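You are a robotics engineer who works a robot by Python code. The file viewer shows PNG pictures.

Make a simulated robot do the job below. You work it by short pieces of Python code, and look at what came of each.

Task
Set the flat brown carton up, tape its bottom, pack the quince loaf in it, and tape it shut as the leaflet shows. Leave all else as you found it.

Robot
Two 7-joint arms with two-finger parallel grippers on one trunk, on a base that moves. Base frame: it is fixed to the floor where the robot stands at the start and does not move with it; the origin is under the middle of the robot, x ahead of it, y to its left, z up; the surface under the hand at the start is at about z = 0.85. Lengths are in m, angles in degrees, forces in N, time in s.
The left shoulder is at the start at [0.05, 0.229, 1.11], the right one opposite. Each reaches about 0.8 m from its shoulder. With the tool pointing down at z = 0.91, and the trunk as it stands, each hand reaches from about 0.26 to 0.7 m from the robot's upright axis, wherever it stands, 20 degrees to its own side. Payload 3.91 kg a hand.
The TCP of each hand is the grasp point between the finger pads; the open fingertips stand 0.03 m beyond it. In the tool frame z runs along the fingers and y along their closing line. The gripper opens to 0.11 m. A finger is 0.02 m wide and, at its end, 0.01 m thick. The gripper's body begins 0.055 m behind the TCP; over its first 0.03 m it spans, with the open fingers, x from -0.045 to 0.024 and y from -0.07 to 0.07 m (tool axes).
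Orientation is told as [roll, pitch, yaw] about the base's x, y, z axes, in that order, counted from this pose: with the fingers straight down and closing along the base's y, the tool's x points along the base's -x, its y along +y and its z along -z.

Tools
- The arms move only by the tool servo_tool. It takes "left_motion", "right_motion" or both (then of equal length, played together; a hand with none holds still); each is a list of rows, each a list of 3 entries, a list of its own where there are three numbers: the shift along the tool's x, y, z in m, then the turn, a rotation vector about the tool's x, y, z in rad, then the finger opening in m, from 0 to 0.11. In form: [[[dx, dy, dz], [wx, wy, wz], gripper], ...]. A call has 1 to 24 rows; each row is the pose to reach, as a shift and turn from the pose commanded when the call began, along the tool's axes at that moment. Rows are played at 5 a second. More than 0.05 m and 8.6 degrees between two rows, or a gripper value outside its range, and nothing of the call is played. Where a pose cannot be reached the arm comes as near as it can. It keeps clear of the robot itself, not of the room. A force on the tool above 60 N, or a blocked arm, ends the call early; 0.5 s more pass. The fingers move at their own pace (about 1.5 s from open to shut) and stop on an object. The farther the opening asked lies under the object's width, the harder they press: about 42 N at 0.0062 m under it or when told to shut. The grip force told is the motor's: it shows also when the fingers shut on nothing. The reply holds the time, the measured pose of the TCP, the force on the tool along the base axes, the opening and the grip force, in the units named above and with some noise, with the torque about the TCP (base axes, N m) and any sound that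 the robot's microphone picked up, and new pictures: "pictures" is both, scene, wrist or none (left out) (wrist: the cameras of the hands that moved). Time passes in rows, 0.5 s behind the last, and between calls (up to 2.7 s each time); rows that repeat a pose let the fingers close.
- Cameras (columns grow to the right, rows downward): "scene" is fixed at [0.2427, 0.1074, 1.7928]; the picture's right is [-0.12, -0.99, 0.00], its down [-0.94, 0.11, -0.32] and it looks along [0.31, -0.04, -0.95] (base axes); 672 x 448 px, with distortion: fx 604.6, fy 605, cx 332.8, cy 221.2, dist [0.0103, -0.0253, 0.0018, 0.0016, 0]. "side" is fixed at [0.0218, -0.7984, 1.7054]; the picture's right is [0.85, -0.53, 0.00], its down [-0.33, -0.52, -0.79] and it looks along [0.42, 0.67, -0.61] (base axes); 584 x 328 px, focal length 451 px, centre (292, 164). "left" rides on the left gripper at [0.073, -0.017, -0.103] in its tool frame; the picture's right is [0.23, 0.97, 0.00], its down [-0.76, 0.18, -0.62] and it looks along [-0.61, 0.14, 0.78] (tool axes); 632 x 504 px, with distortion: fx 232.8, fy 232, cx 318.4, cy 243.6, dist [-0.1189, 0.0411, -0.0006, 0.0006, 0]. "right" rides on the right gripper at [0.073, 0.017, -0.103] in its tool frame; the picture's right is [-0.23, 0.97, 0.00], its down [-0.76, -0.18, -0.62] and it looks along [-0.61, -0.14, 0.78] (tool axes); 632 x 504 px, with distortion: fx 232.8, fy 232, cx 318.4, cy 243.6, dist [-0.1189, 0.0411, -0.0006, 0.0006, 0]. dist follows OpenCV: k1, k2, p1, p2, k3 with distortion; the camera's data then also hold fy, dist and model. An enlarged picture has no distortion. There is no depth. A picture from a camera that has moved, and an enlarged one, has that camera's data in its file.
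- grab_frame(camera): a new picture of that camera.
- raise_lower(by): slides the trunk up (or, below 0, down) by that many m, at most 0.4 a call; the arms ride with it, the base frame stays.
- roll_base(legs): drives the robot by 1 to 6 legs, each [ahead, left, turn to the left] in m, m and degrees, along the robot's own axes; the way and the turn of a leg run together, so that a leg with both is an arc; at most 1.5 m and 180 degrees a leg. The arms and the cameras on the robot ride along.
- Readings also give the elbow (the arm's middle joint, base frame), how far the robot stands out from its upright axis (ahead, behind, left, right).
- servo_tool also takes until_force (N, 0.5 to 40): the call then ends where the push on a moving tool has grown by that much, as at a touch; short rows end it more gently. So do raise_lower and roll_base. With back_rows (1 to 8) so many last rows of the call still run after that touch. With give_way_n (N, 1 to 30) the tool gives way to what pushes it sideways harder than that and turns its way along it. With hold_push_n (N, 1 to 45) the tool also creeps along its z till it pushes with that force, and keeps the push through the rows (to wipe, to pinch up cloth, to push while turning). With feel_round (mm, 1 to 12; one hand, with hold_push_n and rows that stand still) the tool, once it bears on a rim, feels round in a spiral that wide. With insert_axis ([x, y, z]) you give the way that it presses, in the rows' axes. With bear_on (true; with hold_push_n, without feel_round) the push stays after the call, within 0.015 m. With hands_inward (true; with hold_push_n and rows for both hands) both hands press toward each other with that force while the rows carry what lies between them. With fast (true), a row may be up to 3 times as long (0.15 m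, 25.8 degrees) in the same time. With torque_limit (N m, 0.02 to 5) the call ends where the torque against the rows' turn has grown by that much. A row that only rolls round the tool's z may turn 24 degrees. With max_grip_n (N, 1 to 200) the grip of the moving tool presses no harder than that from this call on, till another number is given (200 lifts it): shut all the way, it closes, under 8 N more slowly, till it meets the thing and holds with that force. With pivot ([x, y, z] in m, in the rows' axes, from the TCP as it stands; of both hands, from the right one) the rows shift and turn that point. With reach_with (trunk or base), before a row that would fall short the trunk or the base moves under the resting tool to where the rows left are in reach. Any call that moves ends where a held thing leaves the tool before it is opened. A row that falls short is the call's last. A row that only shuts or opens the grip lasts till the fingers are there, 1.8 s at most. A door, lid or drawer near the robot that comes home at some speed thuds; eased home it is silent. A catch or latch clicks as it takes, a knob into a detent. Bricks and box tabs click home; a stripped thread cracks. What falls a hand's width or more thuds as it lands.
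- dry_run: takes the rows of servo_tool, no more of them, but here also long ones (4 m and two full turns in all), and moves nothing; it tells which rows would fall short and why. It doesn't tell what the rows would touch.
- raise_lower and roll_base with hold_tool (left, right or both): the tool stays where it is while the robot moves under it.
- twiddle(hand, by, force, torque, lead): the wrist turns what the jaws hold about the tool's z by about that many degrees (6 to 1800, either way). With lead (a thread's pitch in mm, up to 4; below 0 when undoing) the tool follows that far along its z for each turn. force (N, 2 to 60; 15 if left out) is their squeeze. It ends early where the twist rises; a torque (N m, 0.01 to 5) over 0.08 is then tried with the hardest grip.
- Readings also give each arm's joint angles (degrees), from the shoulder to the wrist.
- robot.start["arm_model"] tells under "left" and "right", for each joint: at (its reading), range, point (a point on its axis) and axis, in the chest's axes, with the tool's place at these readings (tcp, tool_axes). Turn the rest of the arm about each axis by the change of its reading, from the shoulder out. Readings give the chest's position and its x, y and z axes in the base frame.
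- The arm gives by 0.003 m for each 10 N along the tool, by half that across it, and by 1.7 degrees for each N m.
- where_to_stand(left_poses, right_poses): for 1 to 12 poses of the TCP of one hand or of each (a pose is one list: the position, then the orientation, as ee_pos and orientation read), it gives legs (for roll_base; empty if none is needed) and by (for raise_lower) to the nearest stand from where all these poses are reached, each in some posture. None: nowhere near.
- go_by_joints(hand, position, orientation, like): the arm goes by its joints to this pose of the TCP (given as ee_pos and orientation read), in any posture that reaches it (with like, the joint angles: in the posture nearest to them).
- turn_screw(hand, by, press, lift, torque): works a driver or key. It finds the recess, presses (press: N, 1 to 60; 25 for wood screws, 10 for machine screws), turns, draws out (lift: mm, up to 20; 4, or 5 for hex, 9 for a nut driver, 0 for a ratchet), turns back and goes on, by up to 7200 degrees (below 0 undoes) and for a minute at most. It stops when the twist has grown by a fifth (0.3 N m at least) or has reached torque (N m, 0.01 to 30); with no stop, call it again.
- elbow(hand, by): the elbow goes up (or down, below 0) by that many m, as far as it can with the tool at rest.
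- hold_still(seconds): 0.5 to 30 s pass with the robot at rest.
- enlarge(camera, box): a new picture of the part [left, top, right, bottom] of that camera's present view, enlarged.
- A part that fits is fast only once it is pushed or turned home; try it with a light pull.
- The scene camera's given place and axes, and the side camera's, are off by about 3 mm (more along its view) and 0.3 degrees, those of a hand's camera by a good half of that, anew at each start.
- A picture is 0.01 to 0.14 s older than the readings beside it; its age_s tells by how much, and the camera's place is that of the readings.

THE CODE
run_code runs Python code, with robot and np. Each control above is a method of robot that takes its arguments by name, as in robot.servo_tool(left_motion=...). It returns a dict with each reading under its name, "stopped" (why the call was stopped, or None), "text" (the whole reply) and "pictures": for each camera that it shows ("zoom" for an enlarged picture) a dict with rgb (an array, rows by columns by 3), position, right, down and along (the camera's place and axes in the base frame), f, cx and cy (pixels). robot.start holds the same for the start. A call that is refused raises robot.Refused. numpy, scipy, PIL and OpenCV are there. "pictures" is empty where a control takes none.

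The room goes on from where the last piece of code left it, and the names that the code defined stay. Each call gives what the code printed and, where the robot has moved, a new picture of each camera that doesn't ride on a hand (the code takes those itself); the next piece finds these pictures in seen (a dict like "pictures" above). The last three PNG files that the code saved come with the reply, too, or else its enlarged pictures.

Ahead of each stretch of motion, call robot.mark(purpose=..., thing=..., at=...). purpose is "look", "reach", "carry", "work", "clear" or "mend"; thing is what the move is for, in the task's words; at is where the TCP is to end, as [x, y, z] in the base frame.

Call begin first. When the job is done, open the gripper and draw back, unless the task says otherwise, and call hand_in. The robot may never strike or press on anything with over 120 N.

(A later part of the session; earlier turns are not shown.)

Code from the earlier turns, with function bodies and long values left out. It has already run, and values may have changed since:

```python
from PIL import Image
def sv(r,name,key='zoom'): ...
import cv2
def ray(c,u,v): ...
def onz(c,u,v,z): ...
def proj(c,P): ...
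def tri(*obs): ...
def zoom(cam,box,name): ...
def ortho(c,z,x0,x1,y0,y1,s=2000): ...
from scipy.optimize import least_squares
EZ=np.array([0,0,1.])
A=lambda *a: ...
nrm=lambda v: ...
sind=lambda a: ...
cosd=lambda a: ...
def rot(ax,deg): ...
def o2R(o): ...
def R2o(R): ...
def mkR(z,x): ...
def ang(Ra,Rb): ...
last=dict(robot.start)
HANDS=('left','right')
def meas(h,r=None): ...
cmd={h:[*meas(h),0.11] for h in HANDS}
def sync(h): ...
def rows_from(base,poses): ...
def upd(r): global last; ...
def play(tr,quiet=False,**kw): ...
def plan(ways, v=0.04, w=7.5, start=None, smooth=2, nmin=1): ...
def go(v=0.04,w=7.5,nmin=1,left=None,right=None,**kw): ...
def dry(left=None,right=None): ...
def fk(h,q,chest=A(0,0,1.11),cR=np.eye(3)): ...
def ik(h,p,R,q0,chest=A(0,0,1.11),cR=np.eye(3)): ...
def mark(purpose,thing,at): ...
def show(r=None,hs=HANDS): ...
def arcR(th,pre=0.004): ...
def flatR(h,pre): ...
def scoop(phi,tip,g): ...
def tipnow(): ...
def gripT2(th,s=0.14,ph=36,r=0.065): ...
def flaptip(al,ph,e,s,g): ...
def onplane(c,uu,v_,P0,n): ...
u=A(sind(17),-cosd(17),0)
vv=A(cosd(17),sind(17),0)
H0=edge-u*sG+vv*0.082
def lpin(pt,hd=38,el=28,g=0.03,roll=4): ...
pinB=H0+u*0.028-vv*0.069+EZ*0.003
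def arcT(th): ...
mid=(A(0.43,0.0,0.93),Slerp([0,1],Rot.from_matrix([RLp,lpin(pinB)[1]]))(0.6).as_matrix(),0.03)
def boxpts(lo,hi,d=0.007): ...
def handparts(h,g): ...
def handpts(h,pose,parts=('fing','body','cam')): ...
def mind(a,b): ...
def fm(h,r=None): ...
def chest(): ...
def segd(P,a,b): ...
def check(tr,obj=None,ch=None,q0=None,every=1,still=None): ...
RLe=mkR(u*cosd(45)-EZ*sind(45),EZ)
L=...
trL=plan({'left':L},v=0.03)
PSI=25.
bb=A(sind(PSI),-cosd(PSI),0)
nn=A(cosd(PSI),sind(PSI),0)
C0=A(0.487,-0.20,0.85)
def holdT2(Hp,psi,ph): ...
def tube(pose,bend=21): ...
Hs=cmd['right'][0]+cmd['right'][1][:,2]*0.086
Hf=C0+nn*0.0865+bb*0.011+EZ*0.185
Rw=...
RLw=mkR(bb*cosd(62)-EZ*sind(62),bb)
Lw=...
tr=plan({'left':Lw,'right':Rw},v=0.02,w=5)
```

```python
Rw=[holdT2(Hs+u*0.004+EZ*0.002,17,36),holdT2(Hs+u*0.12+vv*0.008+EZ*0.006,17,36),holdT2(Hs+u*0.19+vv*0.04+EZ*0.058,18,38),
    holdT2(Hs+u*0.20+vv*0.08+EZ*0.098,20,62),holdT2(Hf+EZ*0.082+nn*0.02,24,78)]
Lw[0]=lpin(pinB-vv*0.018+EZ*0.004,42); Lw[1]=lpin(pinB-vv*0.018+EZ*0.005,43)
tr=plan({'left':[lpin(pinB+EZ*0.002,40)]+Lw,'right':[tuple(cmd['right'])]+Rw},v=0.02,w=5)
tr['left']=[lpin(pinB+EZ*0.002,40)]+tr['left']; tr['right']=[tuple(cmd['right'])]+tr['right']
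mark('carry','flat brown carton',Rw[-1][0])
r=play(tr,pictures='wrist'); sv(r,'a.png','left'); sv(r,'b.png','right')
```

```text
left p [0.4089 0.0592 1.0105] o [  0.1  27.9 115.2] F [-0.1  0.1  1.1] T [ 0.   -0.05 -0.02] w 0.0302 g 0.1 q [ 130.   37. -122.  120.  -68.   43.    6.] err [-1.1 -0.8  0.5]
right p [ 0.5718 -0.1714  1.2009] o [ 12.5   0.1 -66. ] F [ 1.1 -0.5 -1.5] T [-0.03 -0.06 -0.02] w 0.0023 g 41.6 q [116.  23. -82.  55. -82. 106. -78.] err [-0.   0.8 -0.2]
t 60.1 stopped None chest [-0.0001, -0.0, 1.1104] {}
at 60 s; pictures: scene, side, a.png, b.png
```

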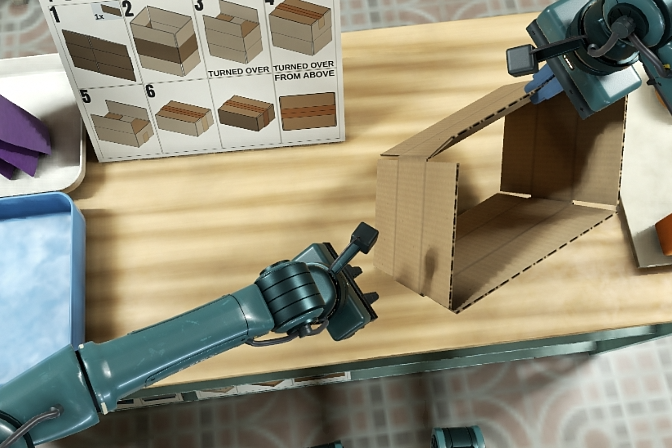

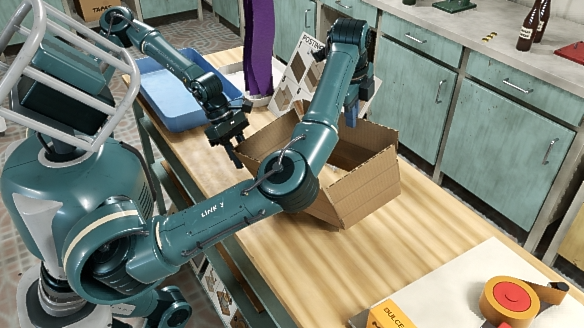

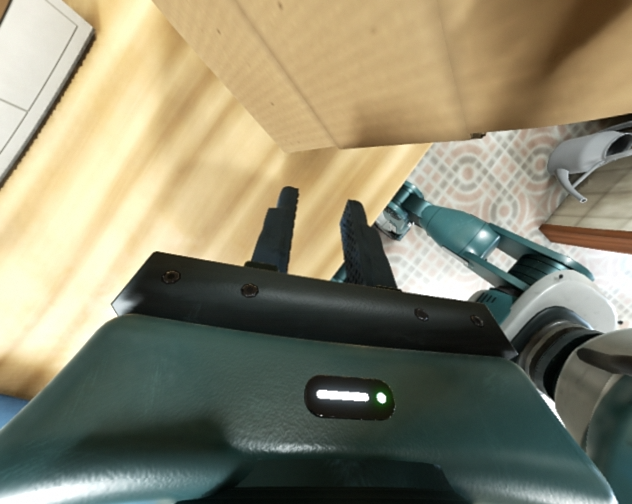

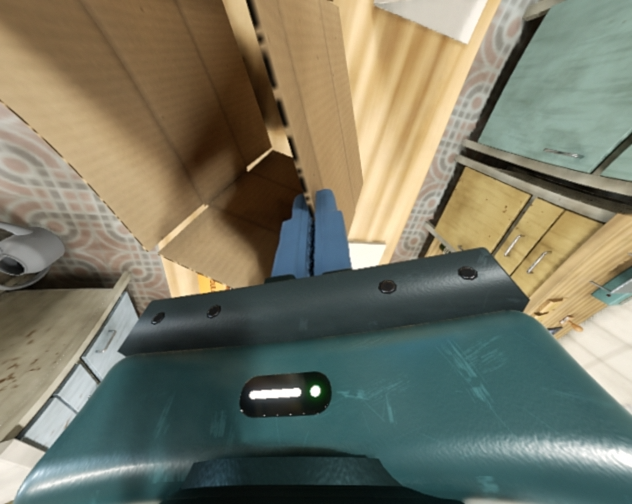

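```python
Zc=zoom('scene',[340,70,672,320],'a.png');Za=zoom('side',[220,95,420,240],'b.png')
```

```text
at 60 s; pictures: a.png, b.png
```

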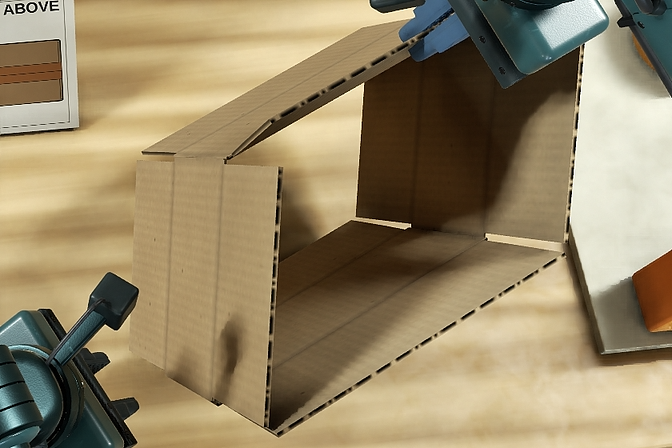

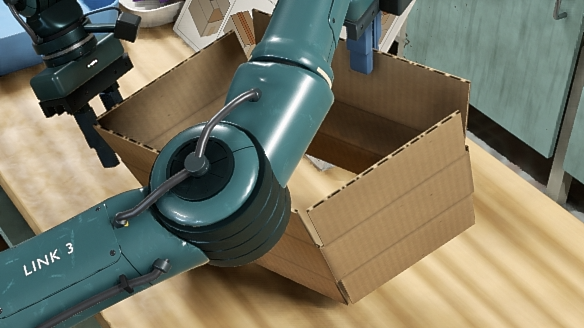

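```python
p,R=meas('right')
def tubem(x):
    th,bend,s0,r0,tw=x; Rr=R@rot(A(0,1,0),tw)
    Hp=p+Rr[:,2]*r0; U=-Rr[:,0]; w=rot(U,bend)@Rr[:,2]; m=rot(U,-90)@w
    D=Hp-U*s0; Cc=D+U*0.24; e=0.17*(m*sind(th)-U*cosd(th))
    return dict(D=D,C=Cc,A=D+e,B=Cc+e),w
obs=[(Zc,'D',0,(226,159)),(Zc,'D',.185,(141,155)),(Zc,'A',-.085,(275,433)),(Zc,'B',-.085,(566,251)),(Zc,'B',0,(486,236)),(Zc,'B',.1,(411,226)),(Zc,'B',.185,(356,218)),
     (Za,'B',-.085,(303,210)),(Za,'B',0,(320,246)),(Za,'B',.185,(349,305)),(Za,'C',.185,(476,222)),(Za,'A',-.085,(95,123))]
s=least_squares(lambda x:np.concatenate([(proj(c,tubem(x)[0][k]+tubem(x)[1]*d)-uv)/c['f']*1000 for c,k,d,uv in obs]),[70,21,.131,.086,0],x_scale=[1,1,.002,.002,1])
print(s.x,s.fun.round(1)); M_,w_=tubem(s.x); print(M_,w_)
```

```text
[62.1438 16.1882  0.1321  0.091   0.4646] [-3.9 -1.8 -6.1  0.3 -4.3 -2.   1.3 -4.2  0.2  0.4 -1.3  0.9  0.2  2.2
  3.8 -0.3  4.  -0.8  4.7  1.4  1.9 -2.7  1.  -3.7]
{'D': array([ 0.5355, -0.042 ,  1.1134]), 'C': array([ 0.6335, -0.261 ,  1.111 ]), 'A': array([ 0.3824, -0.0227,  1.042 ]), 'B': array([ 0.4804, -0.2417,  1.0397])} [ 0.4347  0.2038 -0.8772]
at 60 s; pictures: none, as the robot has not moved
```

```python
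Dp=M_['D']; U_=nrm(M_['C']-Dp); m_=rot(U_,-90)@w_
def eth(th): return m_*sind(th)-U_*cosd(th)
def nout(th): return -U_*sind(th)-m_*cosd(th)
def hdR(hd,el): return mkR(A(cosd(hd)*cosd(el),sind(hd)*cosd(el),-sind(el)),A(cosd(hd)*sind(el),sind(hd)*sind(el),cosd(el)))
def pushAD(th,off=0.0):
    Rl=hdR(np.interp(th,[60,140],[-78,-40]),35)
    tip=Dp+0.045*w_+0.135*eth(th)+nout(th)*(0.011+off)
    return (tip-Rl[:,2]*0.03,Rl,0.0)
def tubepts(th):
    a=np.linspace(0,1,16)[:,None]; cs=[Dp,Dp+U_*.24,Dp+U_*.24+.17*eth(th),Dp+.17*eth(th)]
    ring=np.vstack([cs[i]*(1-a)+cs[(i+1)%4]*a for i in range(4)])
    return np.vstack([ring+w_*d for d in np.linspace(-.085,.185,19)])
ths=list(np.linspace(62,137,14))
tr=plan({'left':[pushAD(62,0.015)]},v=0.02,w=6); n0=len(tr['left']); tr['left']+=[pushAD(t) for t in ths]
dry(left=[pushAD(62,.015),pushAD(90),pushAD(115),pushAD(137),pushAD(150)])
check(tr,obj=lambda i:tubepts(ths[max(0,i-n0)]),every=2)
print(cmd['left'][0],pushAD(62,.015)[0])
```

```text
every row is in reach
 0 hh 0.191 Lh-Rarm 0.274 Rh-Larm 0.252 aa 0.332 | obj-Lh 0.070 -Larm 0.152 -Rarm 0.138 l [126, 40, -119, 120, -69, 41, 3] e0
 2 hh 0.192 Lh-Rarm 0.277 Rh-Larm 0.267 aa 0.350 | obj-Lh 0.075 -Larm 0.167 -Rarm 0.141 l [119, 46, -113, 120, -68, 35, -7] e0
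 4 hh 0.192 Lh-Rarm 0.282 Rh-Larm 0.280 aa 0.366 | obj-Lh 0.080 -Larm 0.178 -Rarm 0.143 l [109, 49, -105, 118, -62, 30, -21] e0
 6 hh 0.178 Lh-Rarm 0.265 Rh-Larm 0.263 aa 0.347 | obj-Lh 0.065 -Larm 0.161 -Rarm 0.144 l [113, 43, -110, 119, -72, 24, -7] e0
 8 hh 0.168 Lh-Rarm 0.247 Rh-Larm 0.248 aa 0.327 | obj-Lh 0.065 -Larm 0.154 -Rarm 0.145 l [115, 37, -112, 120, -96, 21, 23] e0
10 hh 0.157 Lh-Rarm 0.228 Rh-Larm 0.232 aa 0.303 | obj-Lh 0.054 -Larm 0.143 -Rarm 0.146 l [109, 32, -106, 119, -113, 29, 44] e0
12 hh 0.144 Lh-Rarm 0.209 Rh-Larm 0.214 aa 0.278 | obj-Lh 0.037 -Larm 0.131 -Rarm 0.146 l [106, 27, -102, 116, -122, 36, 55] e0
14 hh 0.129 Lh-Rarm 0.191 Rh-Larm 0.196 aa 0.251 | obj-Lh 0.020 -Larm 0.115 -Rarm 0.147 l [105, 21, -100, 112, -126, 42, 62] e0
16 hh 0.107 Lh-Rarm 0.172 Rh-Larm 0.176 aa 0.223 | obj-Lh 0.003 -Larm 0.098 -Rarm 0.147 l [105, 15, -99, 107, -127, 47, 66] e0
18 hh 0.086 Lh-Rarm 0.153 Rh-Larm 0.156 aa 0.197 | obj-Lh 0.004 -Larm 0.081 -Rarm 0.147 l [105, 10, -98, 101, -127, 51, 69] e0
[0.41 0.06 1.01] [0.4284 0.0321 1.0406]
at 60 s; pictures: scene, side
```

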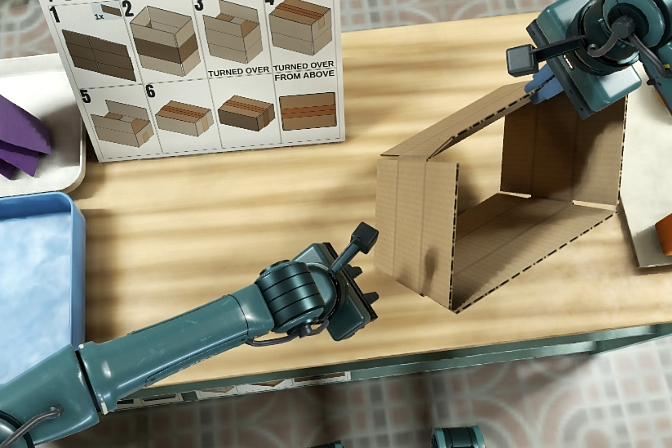

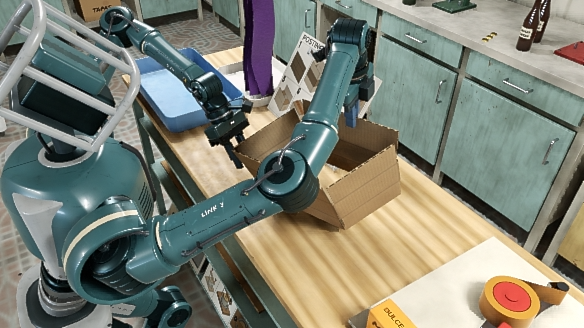

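```python
def pushAD(th,off=0.0):
    Rl=hdR(np.interp(th,[60,140],[-72,-32]),np.interp(th,[60,140],[45,15]))
    tip=Dp+0.045*w_+0.135*eth(th)+nout(th)*(0.010+off)
    return (tip-Rl[:,2]*0.03,Rl,0.0)
tr=plan({'left':[pushAD(62,0.015)]},v=0.015,w=6); n0=len(tr['left']); tr['left']+=[pushAD(t) for t in ths]
dry(left=[pushAD(62,.015),pushAD(90),pushAD(115),pushAD(137),pushAD(150)])
cl=[mind(tubepts(t),handpts('left',pushAD(t),('body','cam'))) for t in ths]; print(np.round(cl,3))
assert min(cl)>0.015
mark('work','flat brown carton',pushAD(137)[0])
r=play(tr,pictures='scene'); sv(r,'a.png','scene'); show(hs=['right'])
r=play({'left':[pushAD(t) for t in np.linspace(130,86,7)]})
Zc=zoom('scene',[340,70,672,320],'b.png');Za=zoom('side',[220,95,420,240],'c.png')
```

```text
every row is in reach
[0.046 0.048 0.05  0.053 0.055 0.057 0.055 0.054 0.053 0.051 0.049 0.046
 0.044 0.042]
left p [ 0.4875 -0.1359  1.034 ] o [  0.8  73.6 147.4] F [-1.5  2.1 -1.3] T [0.04 0.06 0.07] w 0.0001 g 29.8 q [  99.    9. -102.  108. -163.   62.   96.] err [-1.3  0.1  0.4]
t 64.2 stopped None chest [0.0002, 0.0, 1.1088] {}
right p [ 0.5725 -0.172   1.2007] o [ 12.3  -0.1 -66. ] F [ 1.9 -2.   0.2] T [-0.3  -0.24  0.09] w 0.0023 g 42.1 q [116.  22. -82.  55. -82. 106. -78.] err [ 0.7  0.2 -0.4]
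t 64.2 stopped None chest [0.0002, 0.0, 1.1088] {}
left p [ 0.427  -0.0402  1.0283] o [  0.   54.9 120.7] F [0.1 0.8 0.6] T [ 0.   -0.01 -0.01] w 0.0001 g 29.8 q [ 121.   30. -117.  123. -125.   24.   64.] err [0.  1.3 1.2]
t 66.0 stopped None chest [0.0011, 0.0002, 1.1108] {}
at 66 s; pictures: scene, side, a.png, b.png, c.png
```

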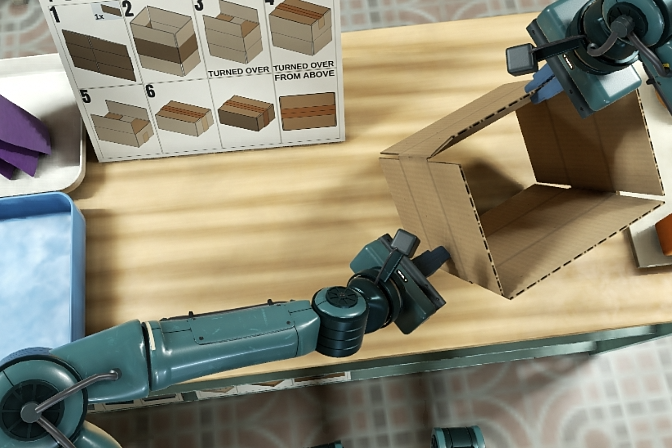

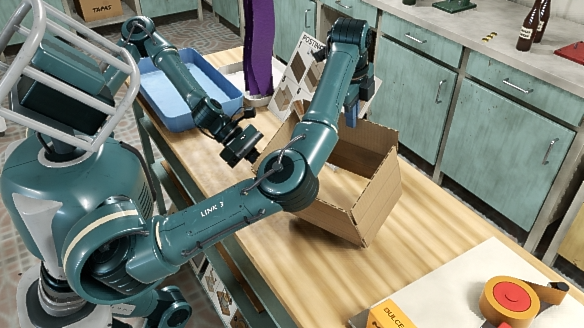

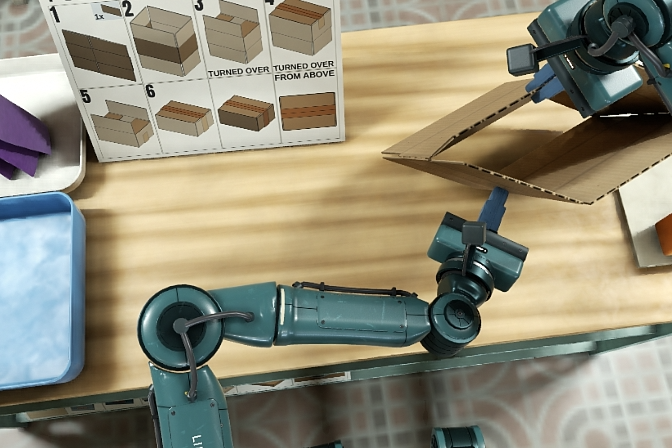

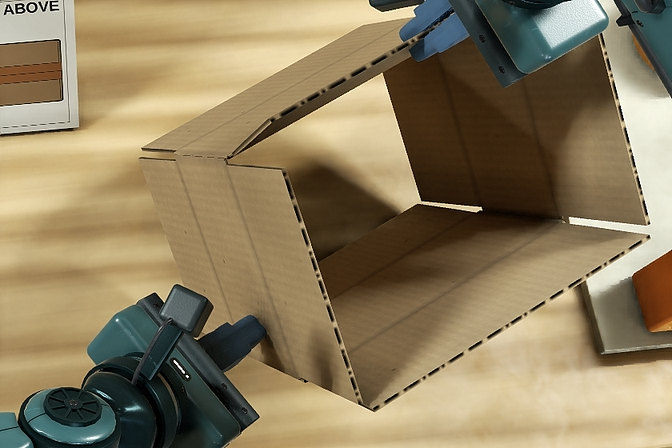

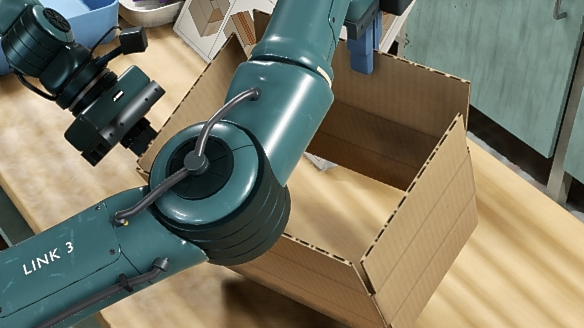

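```python
mark('clear','flat brown carton',pushAD(74,0.005)[0])
r=play({'left':[pushAD(80),pushAD(74,0.005)]})
Zc=zoom('scene',[340,70,672,320],'b.png');Za=zoom('side',[220,105,420,250],'c.png')
```

```text
left p [ 0.4234 -0.0096  1.036 ] o [  0.1  50.3 115. ] F [-0.1 -0.2  0.1] T [ 0.02 -0.01  0.01] w 0.0001 g 29.6 q [ 136.   29. -132.  122.  -83.   10.   25.] err [ 0.  -0.4  2.7]
t 66.8 stopped None chest [0.001, 0.0002, 1.1105] {}
at 67 s; pictures: scene, side, b.png, c.png
```

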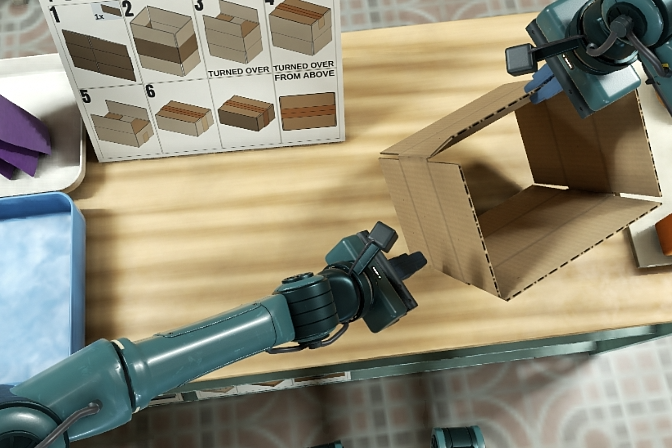

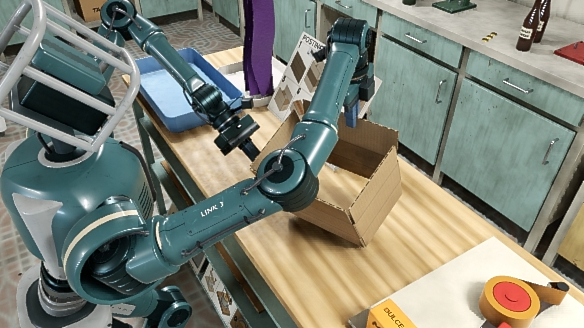

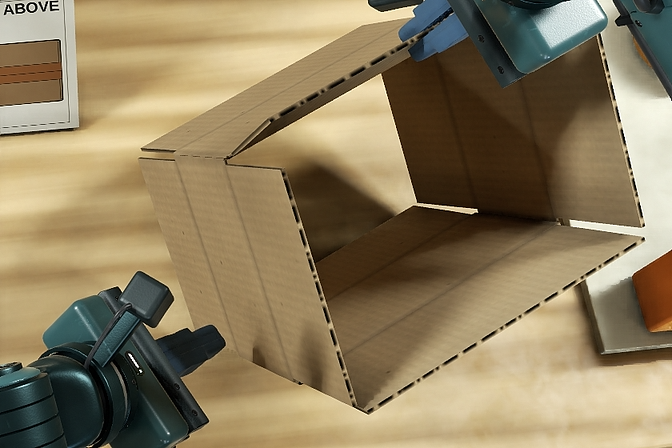

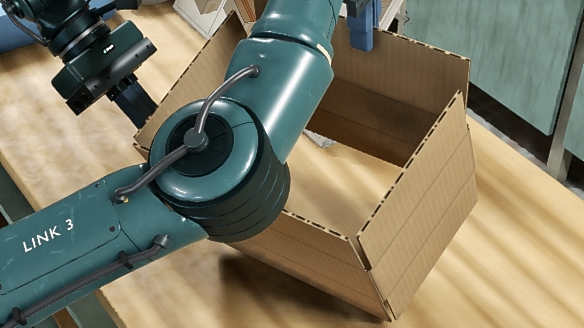

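```python
p,R=meas('right')
obs=[(Zc,'D',0,(226,158)),(Zc,'D',.185,(139,154)),(Zc,'A',-.085,(364,412)),(Zc,'B',-.085,(645,233)),(Zc,'B',0,(560,221)),(Zc,'B',.1,(477,211)),(Zc,'B',.185,(415,204)),
     (Za,'B',-.085,(353,237)),(Za,'B',0,(367,270)),(Za,'B',.185,(390,321)),(Za,'C',.185,(477,199)),(Za,'A',-.085,(132,143))]
s=least_squares(lambda x:np.concatenate([(proj(c,tubem(x)[0][k]+tubem(x)[1]*d)-uv)/c['f']*1000 for c,k,d,uv in obs]),[80,21,.131,.086,0],x_scale=[1,1,.002,.002,1])
print(s.x,s.fun.round(1))
```

```text
[83.111  17.0917  0.131   0.0914  0.6873] [-1.7 -0.6 -3.4 -0.  -4.4 -3.5 -0.5 -2.9 -3.  -0.1 -3.1  1.3  0.5  2.3
  4.3 -2.   4.4 -2.9  5.6  1.2  2.3 -1.5  2.8 -6.7]
at 67 s; pictures: none, as the robot has not moved
```

```python
print(mind(tubepts(148),handpts('left',pushAD(148),('body','cam'))),mind(handpts('right',cmd['right']),handpts('left',pushAD(148))))
mark('work','flat brown carton',pushAD(148)[0])
r=play({'left':[pushAD(t) for t in [81,89,97,105,113,121,129,136,141,145,148,148,148,143,136,128,120,112,104,96,89,82]]})
Zc=zoom('scene',[340,70,672,320],'b.png');Za=zoom('side',[220,105,420,250],'c.png')
```

```text
0.026454863576627092 0.10893584659414175
left p [ 0.4249 -0.0325  1.0291] o [  0.5  53.4 119.5] F [ 0.7 -0.3 -0.1] T [ 0.01 -0.01  0.02] w 0.0001 g 29.9 q [ 129.   27. -126.  122. -122.   16.   66.] err [-0.6 -0.1  0.5]
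t 71.8 stopped None chest [0.001, 0.0002, 1.1106] {}
at 72 s; pictures: scene, side, b.png, c.png
```

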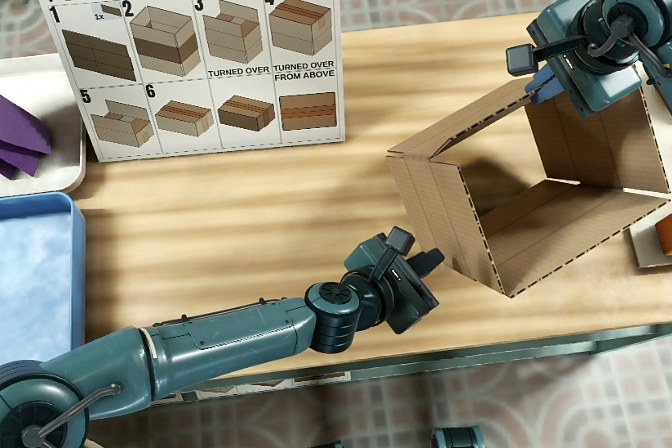

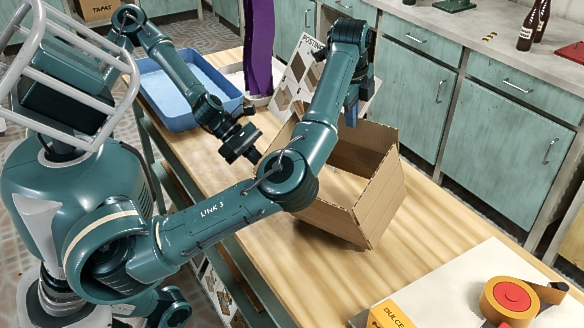

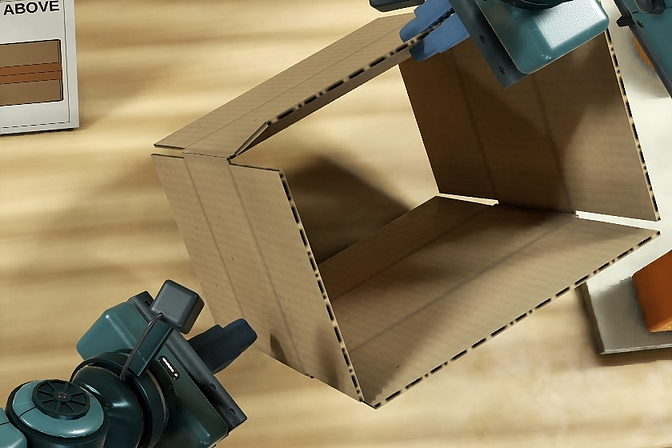

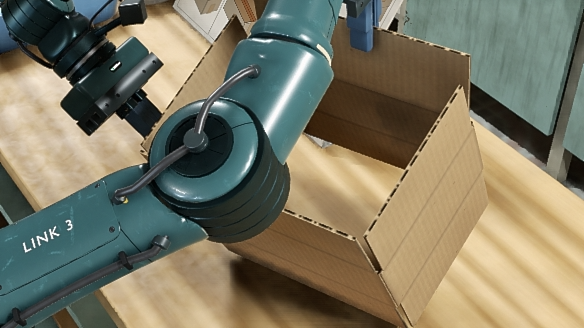

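```python
p,R=meas('right')
obs=[(Zc,'D',0,(229,158)),(Zc,'D',.185,(151,151)),(Zc,'A',-.085,(372,406)),(Zc,'B',-.085,(661,226)),(Zc,'B',0,(577,215)),(Zc,'B',.1,(498,202)),(Zc,'B',.185,(437,194)),
     (Za,'B',-.085,(361,236)),(Za,'B',0,(379,272)),(Za,'C',.185,(488,202)),(Za,'A',-.085,(138,147))]
s=least_squares(lambda x:np.concatenate([(proj(c,tubem(x)[0][k]+tubem(x)[1]*d)-uv)/c['f']*1000 for c,k,d,uv in obs]),[88,17,.131,.091,0],x_scale=[1,1,.002,.002,1])
print(s.x,s.fun.round(1)); XT=s.x
# hand pose that stands the tube at C0, with the held flap bent by 'bend'
def standpose(bend,dz,C=None,tilt=0):
    C=C0 if C is None else C
    Hp=C+nn*0.0865+bb*(XT[2]-0.12)+EZ*(0.185+dz)
    Rr=mkR(rot(bb,-bend)@(-EZ),-bb)
    return (Hp-Rr[:,2]*XT[3],Rr@rot(A(0,1,0),-XT[4]),0.0)
for ch in (A(0,0,1.11),A(0,0,1.25),A(0,-0.19,1.25),A(0,-0.14,1.27)):
    for b_,dz in ((0,0.045),(-10,0)):
        q,e=ik('right',*standpose(b_,dz)[:2],np.array(last['right_joint angles']),ch);print(ch,b_,q.round(0),round(e,1))
print(standpose(-10,0))
```

```text
[85.0052 16.5448  0.1318  0.091  -2.3537] [-2.1 -1.2 -2.5 -0.8 -5.6 -3.5 -0.9 -3.  -1.7 -2.2 -2.9  1.   1.8  2.2
  4.3 -1.9  3.7 -2.8  2.3 -2.2  4.5 -3.6]
[0.   0.   1.11] 0 [116.  16. -90.  43. -75. 113. -85.] 0.0
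[0.   0.   1.11] -10 [110.  32. -85.  71. -79. 100. -73.] 0.0
[0.   0.   1.25] 0 [102.  27. -89.  64. -81.  99. -76.] 0.0
[0.   0.   1.25] -10 [ 96.  37. -88.  83. -87.  86. -70.] 0.0
[ 0.   -0.19  1.25] 0 [101.  -4. -88.  41. -82.  99. -69.] 0.0
[ 0.   -0.19  1.25] -10 [ 96.   9. -88.  67. -89.  85. -56.] 0.0
[ 0.   -0.14  1.27] 0 [ 99.   7. -88.  53. -82.  97. -68.] 0.0
[ 0.   -0.14  1.27] -10 [ 94.  17. -89.  75. -90.  84. -58.] 0.0
(array([ 0.556 , -0.1808,  1.1246]), array([[-0.4287,  0.8925,  0.1399],
       [ 0.9025,  0.4162,  0.1105],
       [ 0.0404,  0.1736, -0.984 ]]), 0.0)
at 72 s; pictures: none, as the robot has not moved
```

```python
def rollpose(tau,tool,dz=0,db=0):
    edge=C0-nn*0.0865+bb*(XT[2]-0.12+db)+EZ*dz
    Hp=edge+rot(bb,tau)@(nn*0.173+EZ*0.185)
    Rr=mkR(rot(bb,-tool)@(-EZ),-bb)
    return (Hp-Rr[:,2]*XT[3],Rr@rot(A(0,1,0),-XT[4]),0.0)
Rw=[rollpose(16.5,0,0.018,0.014),rollpose(16.5,0,0.001,0.014),rollpose(11,-4,0.0,0.008),rollpose(5,-8,0.0,0.002),rollpose(1,-11,0.001,-0.002)]
RLs=mkR(bb*sind(25)-EZ*cosd(25),bb)
pw=C0-bb*0.17+EZ*0.262
Lw=[(pw-EZ*0.02-bb*0.02,RLs,0.03)]+[(pw,RLs,0.04)]*4
dry(Lw,Rw)
tr=plan({'left':Lw,'right':Rw},v=0.012,w=4)
def tube(pose,bend=16.5):
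    p,R,_=pose; Hp=p+R[:,2]*0.091; U=-R[:,0]; w=rot(U,bend)@R[:,2]; m=rot(U,-90)@w
    return Hp+boxpts((-0.145,-0.085,0),(0.113,0.185,0.175),0.015)@np.stack([U,w,m])
check(tr,obj=lambda i:tube(tr['right'][i]),every=2);print([round(mind(tube(a),handpts('left',b)),3) for a,b in zip(tr['right'],tr['left'])])
```

```text
every row is in reach
 0 hh 0.152 Lh-Rarm 0.223 Rh-Larm 0.228 aa 0.298 | obj-Lh 0.052 -Larm 0.142 -Rarm 0.126 l [136, 24, -129, 121, -102, 13, 51] e0 r [118, 24, -86, 56, -78, 106, -78] e0
 2 hh 0.130 Lh-Rarm 0.208 Rh-Larm 0.201 aa 0.277 | obj-Lh 0.042 -Larm 0.134 -Rarm 0.126 l [131, 27, -117, 117, -78, 30, 26] e0 r [121, 25, -94, 58, -71, 106, -79] e0
 4 hh 0.109 Lh-Rarm 0.193 Rh-Larm 0.178 aa 0.254 | obj-Lh 0.037 -Larm 0.128 -Rarm 0.122 l [130, 26, -111, 112, -68, 43, 18] e0 r [125, 27, -101, 60, -64, 106, -80] e0
 6 hh 0.089 Lh-Rarm 0.174 Rh-Larm 0.157 aa 0.231 | obj-Lh 0.040 -Larm 0.124 -Rarm 0.114 l [130, 23, -107, 107, -61, 55, 13] e0 r [128, 28, -108, 62, -59, 106, -82] e0
 8 hh 0.064 Lh-Rarm 0.150 Rh-Larm 0.140 aa 0.208 | obj-Lh 0.057 -Larm 0.126 -Rarm 0.122 l [130, 20, -105, 102, -59, 59, 11] e0 r [130, 28, -113, 64, -56, 103, -82] e0
10 hh 0.045 Lh-Rarm 0.132 Rh-Larm 0.130 aa 0.193 | obj-Lh 0.051 -Larm 0.133 -Rarm 0.144 l [129, 19, -103, 100, -58, 61, 11] e0 r [130, 29, -114, 67, -56, 98, -81] e0
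12 hh 0.035 Lh-Rarm 0.119 Rh-Larm 0.126 aa 0.184 | obj-Lh 0.054 -Larm 0.143 -Rarm 0.149 l [129, 19, -103, 100, -59, 61, 11] e0 r [128, 30, -114, 70, -57, 92, -79] e0
14 hh 0.030 Lh-Rarm 0.106 Rh-Larm 0.122 aa 0.175 | obj-Lh 0.063 -Larm 0.157 -Rarm 0.152 l [128, 19, -102, 100, -59, 62, 12] e0 r [126, 31, -112, 73, -60, 86, -77] e0
[np.float64(0.016), np.float64(0.02), np.float64(0.024), np.float64(0.028), np.float64(0.033), np.float64(0.037), np.float64(0.04), np.float64(0.04), np.float64(0.033), np.float64(0.026), np.float64(0.023), np.float64(0.02), np.float64(0.017), np.float64(0.014), np.float64(0.012)]
at 72 s; pictures: scene, side
```

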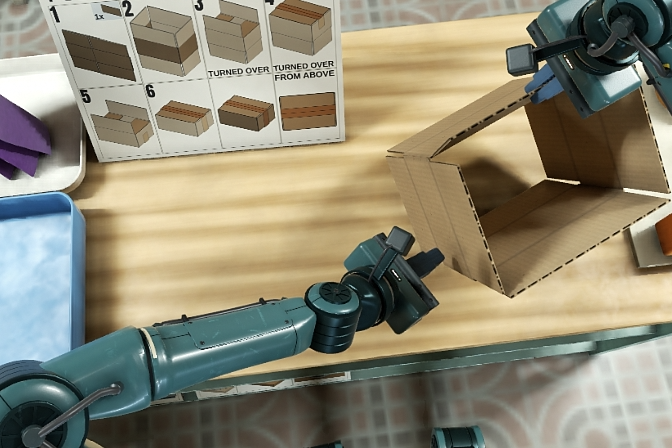

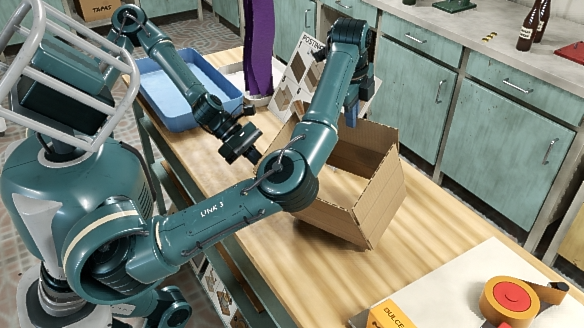

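```python
RLs=mkR(bb*sind(35)-EZ*cosd(35),bb)
pw=C0-bb*0.195+EZ*0.255
Lw=[(pw-EZ*0.02,RLs,0.03)]+[(pw,RLs,0.04)]*4
tr=plan({'left':Lw,'right':Rw},v=0.012,w=4)
mark('carry','flat brown carton',Rw[-1][0])
r=play(tr)
Zc=zoom('scene',[340,70,672,340],'b.png');Za=zoom('side',[220,105,420,270],'c.png')
```

```text
left p [ 0.4035 -0.0233  1.1041] o [  0.4  34.9 115.1] F [0.3 0.2 0.3] T [0.01 0.02 0.  ] w 0.0393 g 0.0 q [ 164.    4. -147.  112. -162.  -30.  130.] err [-1.1 -0.  -0.9]
right p [ 0.551  -0.1808  1.1288] o [ 10.7   2.5 -64.5] F [0.6 0.2 1.6] T [0.13 0.17 0.  ] w 0.0023 g 42.1 q [117.  33. -97.  73. -71.  94. -74.] err [0.2 0.2 0.5]
t 74.8 stopped None chest [0.0009, 0.0002, 1.1112] {}
at 75 s; pictures: scene, side, b.png, c.png
```

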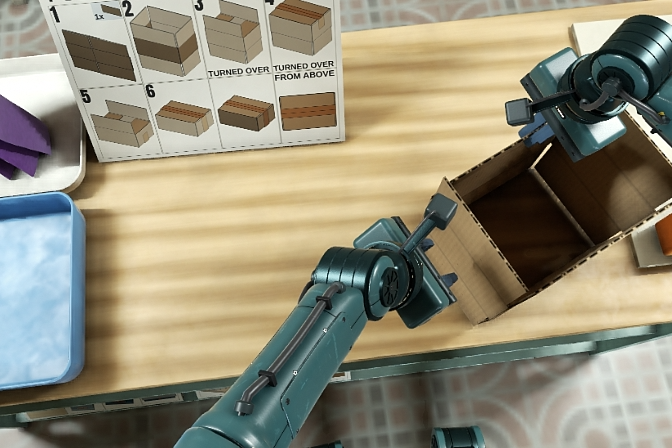

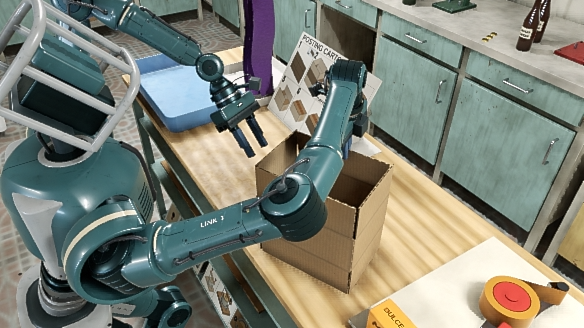

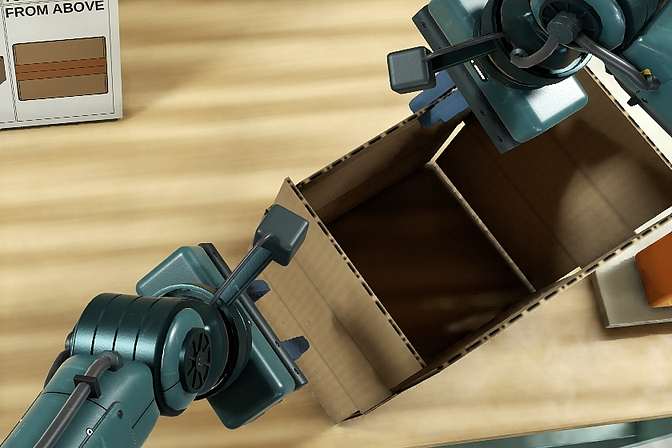

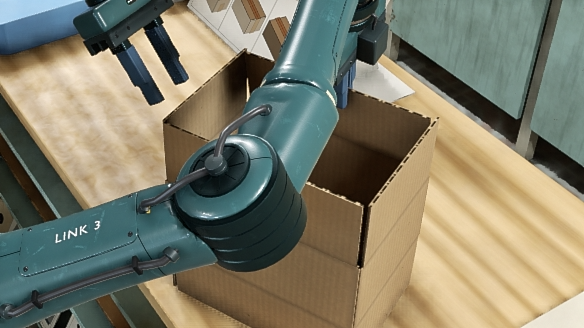

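```python
RRs=mkR(-bb*sind(32)-EZ*cosd(32),-bb); RRs0=mkR(-bb*sind(12)-EZ*cosd(12),-bb)
a=rollpose(0,-3,0.001,-0.002); b=rollpose(0,1,0.001,-0.002)
Rw=[a,(b[0],b[1],0.025),(b[0]+EZ*0.04+bb*0.01,b[1],0.04),(C0+bb*0.14+nn*0.01+EZ*0.322,RRs0,0.04),(C0+bb*0.16+EZ*0.305,RRs0,0.04)]
dry(right=Rw)
mark('clear','flat brown carton',Rw[-1][0])
tr={'right':[a,(b[0],b[1],0.012),Rw[1]]}; tr['right']+=plan({'right':Rw[2:]},v=0.025,start={'right':Rw[1]})['right']
r=play(tr)
Zc=zoom('scene',[400,70,672,340],'b.png');Za=zoom('side',[220,105,420,300],'c.png')
```

```text
every row is in reach
right p [ 0.5553 -0.3452  1.1549] o [ -0.1  11.8 -64.9] F [0.3 0.4 0.8] T [-0.03  0.   -0.06] w 0.0402 g 0.0 q [ 118.   34. -102.   38.  -66.  114. -106.] err [ 0.7 -0.2 -0.1]
t 77.8 stopped None chest [0.0009, 0.0002, 1.1107] {}
at 78 s; pictures: scene, side, b.png, c.png
```

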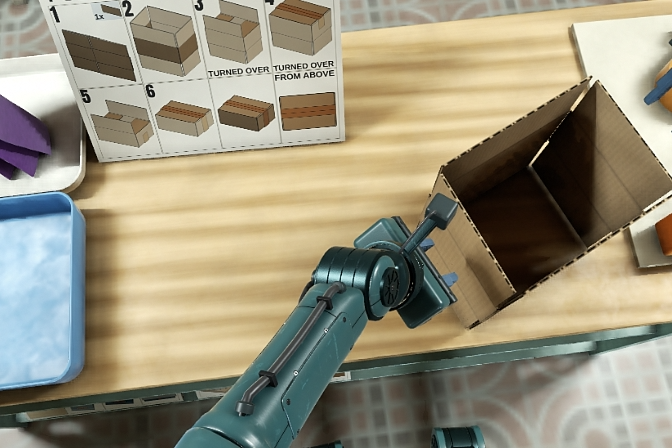

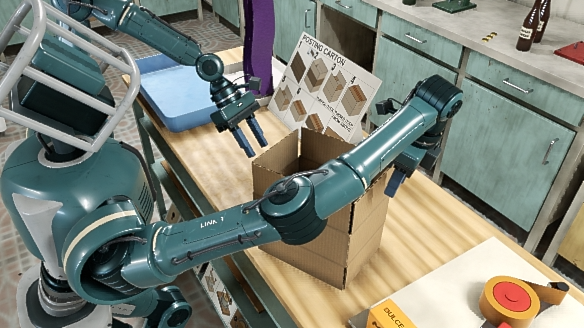

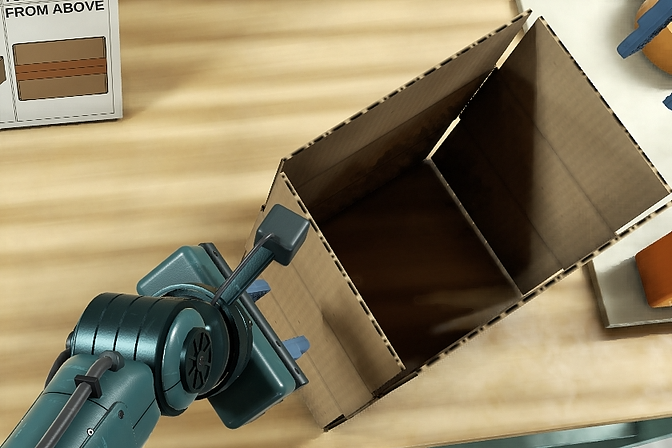

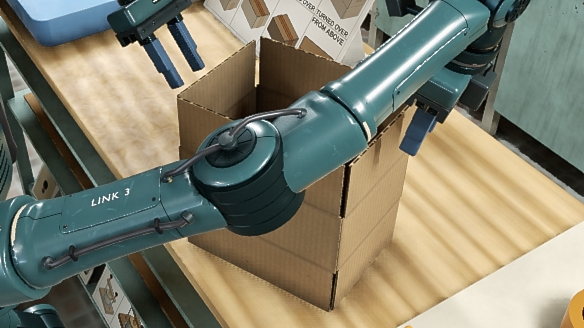

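```python
mark('reach','flat brown carton',cmd['right'][0])
r=upd(robot.raise_lower(by=0.14,hold_tool='both')); show(); print(r['left_elbow'],r['right_elbow'])
```

```text
left p [ 0.4033 -0.0232  1.1036] o [  0.4  34.9 115. ] F [ 0.3 -0.5 -0.1] T [ 0.    0.   -0.01] w 0.0393 g 0.1 q [ 143.    3. -146.  119. -164.   -5.  121.] err [-1.3  0.1 -1.4]
right p [ 0.5554 -0.345   1.1544] o [  0.   11.7 -64.9] F [-0.3  0.4 -0.1] T [0. 0. 0.] w 0.0402 g 0.0 q [ 106.   45. -103.   59.  -68.   97. -100.] err [ 0.8  0.  -0.6]
t 80.5 stopped None chest [0.0001, -0.0005, 1.2515] {}
[0.246, 0.2357, 1.4848] [0.2751, -0.4335, 1.3153]
at 80 s; pictures: scene, side
```

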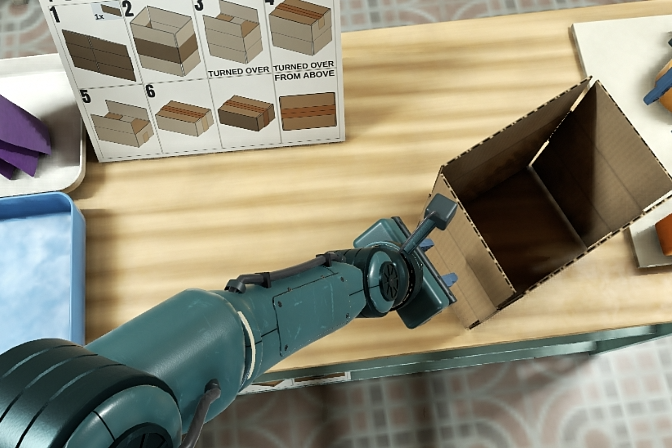

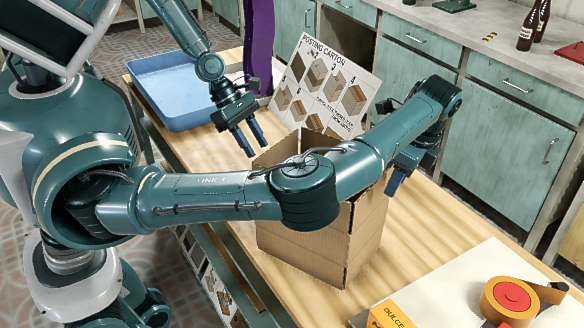

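```python
c,cR=chest(); q0=np.array(last['left_joint angles'])
pw2=pw-bb*0.0
q1,e=ik('left',pw2,RLs,A(100,40,-95,115,-70,35,10),c,cR); print(q1.round(0),e,fk('left',q1,c,cR)[2][3])
BOX=C0+boxpts((-.125,-.09,0),(.125,.09,.27),0.012)@np.stack([bb,nn,EZ])
for t in np.linspace(0,1,9):
    p,R,J=fk('left',q0+(q1-q0)*t,c,cR); print((p-pw).round(3),round(mind(BOX,handpts('left',(p,R,.04))),3))
```

```text
[ 105.   30. -104.  119.  -98.   46.   29.] 0.0031323683402918216 [0.3195 0.3678 1.3188]
[-0.    -0.001  0.001] 0.044
[ 0.    -0.026  0.007] 0.018
[ 0.003 -0.042  0.014] 0.003
[ 0.008 -0.05   0.019] 0.003
[ 0.013 -0.049  0.02 ] 0.003
[ 0.016 -0.043  0.019] 0.004
[ 0.015 -0.031  0.014] 0.007
[ 0.01  -0.017  0.007] 0.023
[0. 0. 0.] 0.045
at 80 s; pictures: none, as the robot has not moved
```

```python
RLs=mkR(bb*sind(47)-EZ*cosd(47),bb)
print(ik('left',pw,RLs,q0,c,cR))
mark('reach','flat brown carton',pw)
r=go(left=[(pw,RLs,0.04)],w=4)
if last['left_joint angles'][5]>0:
    r=upd(robot.elbow(hand='left',by=-0.22)); show(); print(r['left_elbow'])
```

```text
(array([ 131.7266,   18.4361, -138.448 ,  123.9974, -160.2389,    9.5852,
        103.2342]), np.float64(0.002222337812751595))
left p [ 0.4031 -0.0234  1.1039] o [  0.3  46.9 115. ] F [-0.1 -1.   0. ] T [ 0.   -0.02 -0.02] w 0.0393 g 0.0 q [ 133.   18. -139.  124. -165.    9.  109.] err [-1.5 -0.1 -1.1]
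t 81.5 stopped None chest [0.0002, -0.0004, 1.2515] {}
left p [ 0.4041 -0.0227  1.1052] o [  0.6  46.7 115.2] F [-0.4  0.2 -1.3] T [-0.01  0.   -0.01] w 0.0393 g 0.1 q [  82.   37.  -85.  124. -114.   51.   28.] err [-0.5  0.6  0.2]
right p [ 0.5554 -0.3448  1.1547] o [ -0.1  11.7 -64.9] F [ 0.2 -0.2 -0.3] T [0.01 0.01 0.02] w 0.0402 g 0.0 q [ 107.   44. -104.   59.  -67.   96. -100.] err [ 0.8  0.2 -0.3]
t 83.7 stopped None chest [0.0002, -0.0003, 1.2515] {}
[0.3075, 0.4004, 1.2185]
at 84 s; pictures: scene, side
```

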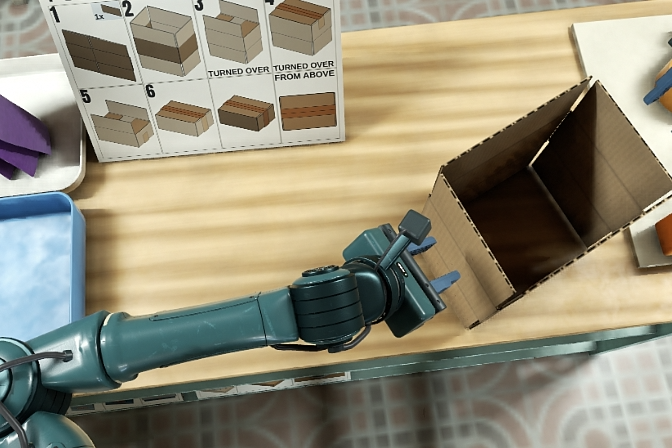

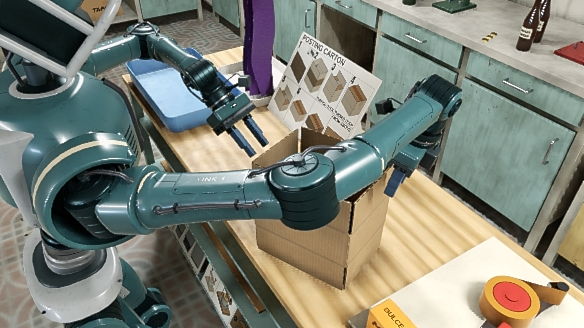

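```python
def grab(cam): return robot.grab_frame(camera=cam)['pictures'][cam]
def corners(x,L=0.24,W=0.17):
    cx,cy,psi,th=x[:4]; b=A(sind(psi),-cosd(psi),0); n=A(cosd(psi),sind(psi),0); e=n*sind(th)+b*cosd(th); c=A(cx,cy,0.85)
    return dict(A=c-b*L/2-e*W/2,B=c+b*L/2-e*W/2,C=c+b*L/2+e*W/2,D=c-b*L/2+e*W/2)
def fitbox(obs,x0,**k):
    s=least_squares(lambda x:np.concatenate([(proj(c,corners(x,**k)[n]+EZ*z)-uv)/c['f']*1000*np.linalg.norm(corners(x)[n]+EZ*z-c['position']) for c,n,z,uv in obs]),x0,x_scale=[.002,.002,1,1])
    print(s.x,'res mm',s.fun.round(1)); return s.x
def overlay(c,segs,name,sc=1):
    im=cv2.resize(np.ascontiguousarray(c['rgb']),None,fx=sc,fy=sc,interpolation=cv2.INTER_CUBIC)
    for a,b in segs:
        Pp=np.linspace(a,b,20); Pp=Pp[(Pp-c['position'])@c['along']>0.3*np.linalg.norm(Pp-c['position'],axis=1)]
        if len(Pp)>1: cv2.polylines(im,[((proj(c,Pp).T+.5)*sc*16-8).astype(np.int32)],False,(0,255,0),1,cv2.LINE_AA,4)
    Image.fromarray(im).save(name)
def boxsegs(x,zs,**k):
    K=corners(x,**k); S=[]
    for a,b in ('AB','BC','CD','DA'):
        S+=[(K[a]+EZ*z,K[b]+EZ*z) for z in zs]+[(K[a]+EZ*zs[0],K[a]+EZ*zs[-1])]
    return S
Zc=zoom('scene',[400,70,672,340],'b.png');Za=zoom('side',[220,105,420,300],'c.png')
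obs=[(Zc,'A',0,(326,429)),(Zc,'A',.27,(409,377)),(Zc,'C',0,(428,158)),(Zc,'C',.185,(498,68)),(Zc,'C',.266,(538,14)),(Zc,'D',.266,(281,170)),(Za,'B',0,(333,311)),(Za,'B',.085,(337,269)),(Za,'B',.185,(343,217)),(Za,'A',.27,(177,95)),(Za,'A',0,(190,242))]
XB=fitbox(obs,[.487,-.2,25,88],L=.243,W=.173)
L1=grab('left');R1=grab('right')
overlay(L1,boxsegs(XB,[0,.085,.185,.268]),'a.png');overlay(R1,boxsegs(XB,[0,.085,.185,.268]),'b.png');overlay(Zc,boxsegs(XB,[0,.085,.185,.268]),'c.png')
```

```text
[ 0.4853 -0.1941 25.2938 84.2677] res mm [-3.4  4.1 -2.6 -0.8  0.9 -4.8 -1.6 -3.2 -2.3 -1.  -2.1 -1.8  0.3  5.6
  1.3  6.7  1.6  3.6 -0.6  2.3 -5.1 -1.5]
at 84 s; pictures: a.png, b.png, c.png
```

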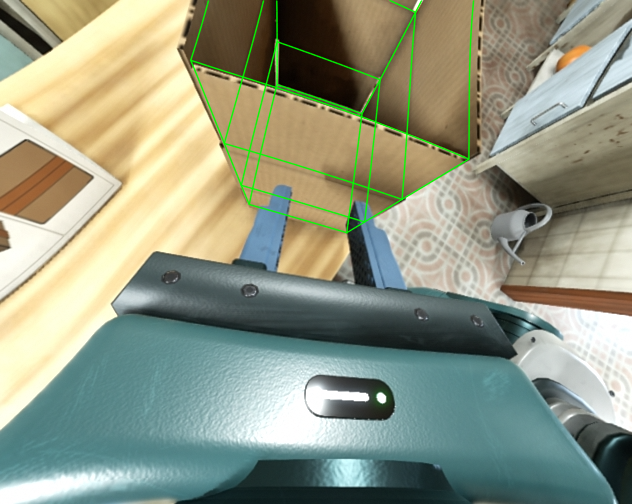

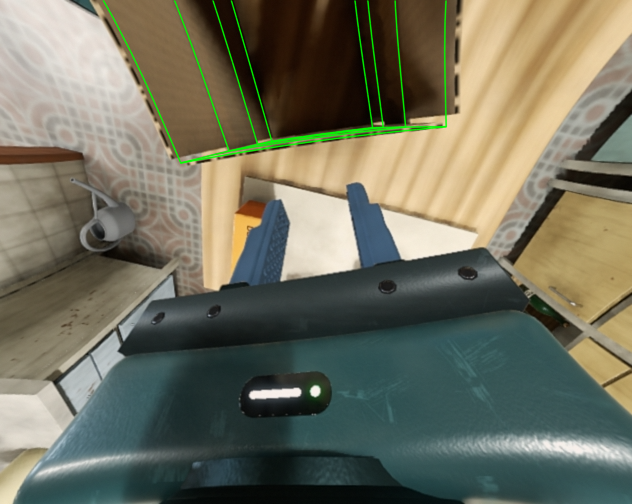

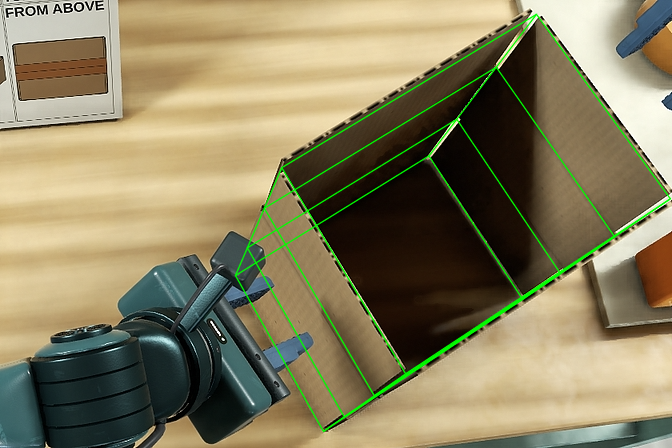

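```python
def setbox(x,y,psi):
    global C0,bb,nn,PSI
    C0=A(x,y,0.85);PSI=psi;bb=A(sind(psi),-cosd(psi),0); nn=A(cosd(psi),sind(psi),0)
setbox(0.486,-0.1935,25.3)
def shortpose(h,al,zh,off=0.0,tau=33,g=0.07,r1=0.07):
    d=bb if h=='left' else -bb
    R=mkR(d*sind(tau)-EZ*cosd(tau),d); N=-d*cosd(al)+EZ*sind(al); e=d*sind(al)+EZ*cosd(al)
    hinge=C0-d*0.12+EZ*zh
    r_,x_=(r1,0.01) if al<90-tau else (r1-0.02,-0.01)
    return (hinge+e*r_+N*(0.003+off)-R@A(x_,0,0.03),R,g)
ZH=0.182
ways={h:[shortpose(h,0,ZH,0.012)] for h in HANDS}
tr=plan(ways,v=0.015,w=5)
als=[(0,0.006),(0,0)]+[(a,0) for a in (4,9,15,21,27,33,39,45,51,57)]
for h in HANDS: tr[h]+=[shortpose(h,a,ZH,o) for a,o in als]
dry(*[[shortpose(h,a,ZH) for a in (0,45,90,130)] for h in HANDS])
print([round(mind(handpts('left',shortpose('left',a,ZH)),handpts('right',shortpose('right',a,ZH))),3) for a in (57,90,120)])
mark('work','narrow flaps of the carton',shortpose('right',57,ZH)[0])
r=play(tr,pictures='wrist'); sv(r,'a.png','left'); sv(r,'b.png','right')
```

```text
every row is in reach
[np.float64(0.106), np.float64(0.086), np.float64(0.097)]
left p [ 0.4463 -0.1133  1.0946] o [  0.3  32.7 115.4] F [-3.2  4.5  2.9] T [ 0.03  0.05 -0.02] w 0.0698 g 0.1 q [  88.   13.  -87.   97. -104.   62.   23.] err [-2.2  1.   2.2]
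right p [ 0.524  -0.274   1.0936] o [  0.5  32.8 -64.4] F [ 2.4 -4.1  1.8] T [-0.09  0.02  0.11] w 0.0697 g 0.1 q [ 94.  47. -97.  65. -53.  92. -98.] err [ 0.5 -1.3  1.2]
t 87.4 stopped None chest [-0.0003, -0.0004, 1.2516] {}
at 88 s; pictures: scene, side, a.png, b.png
```

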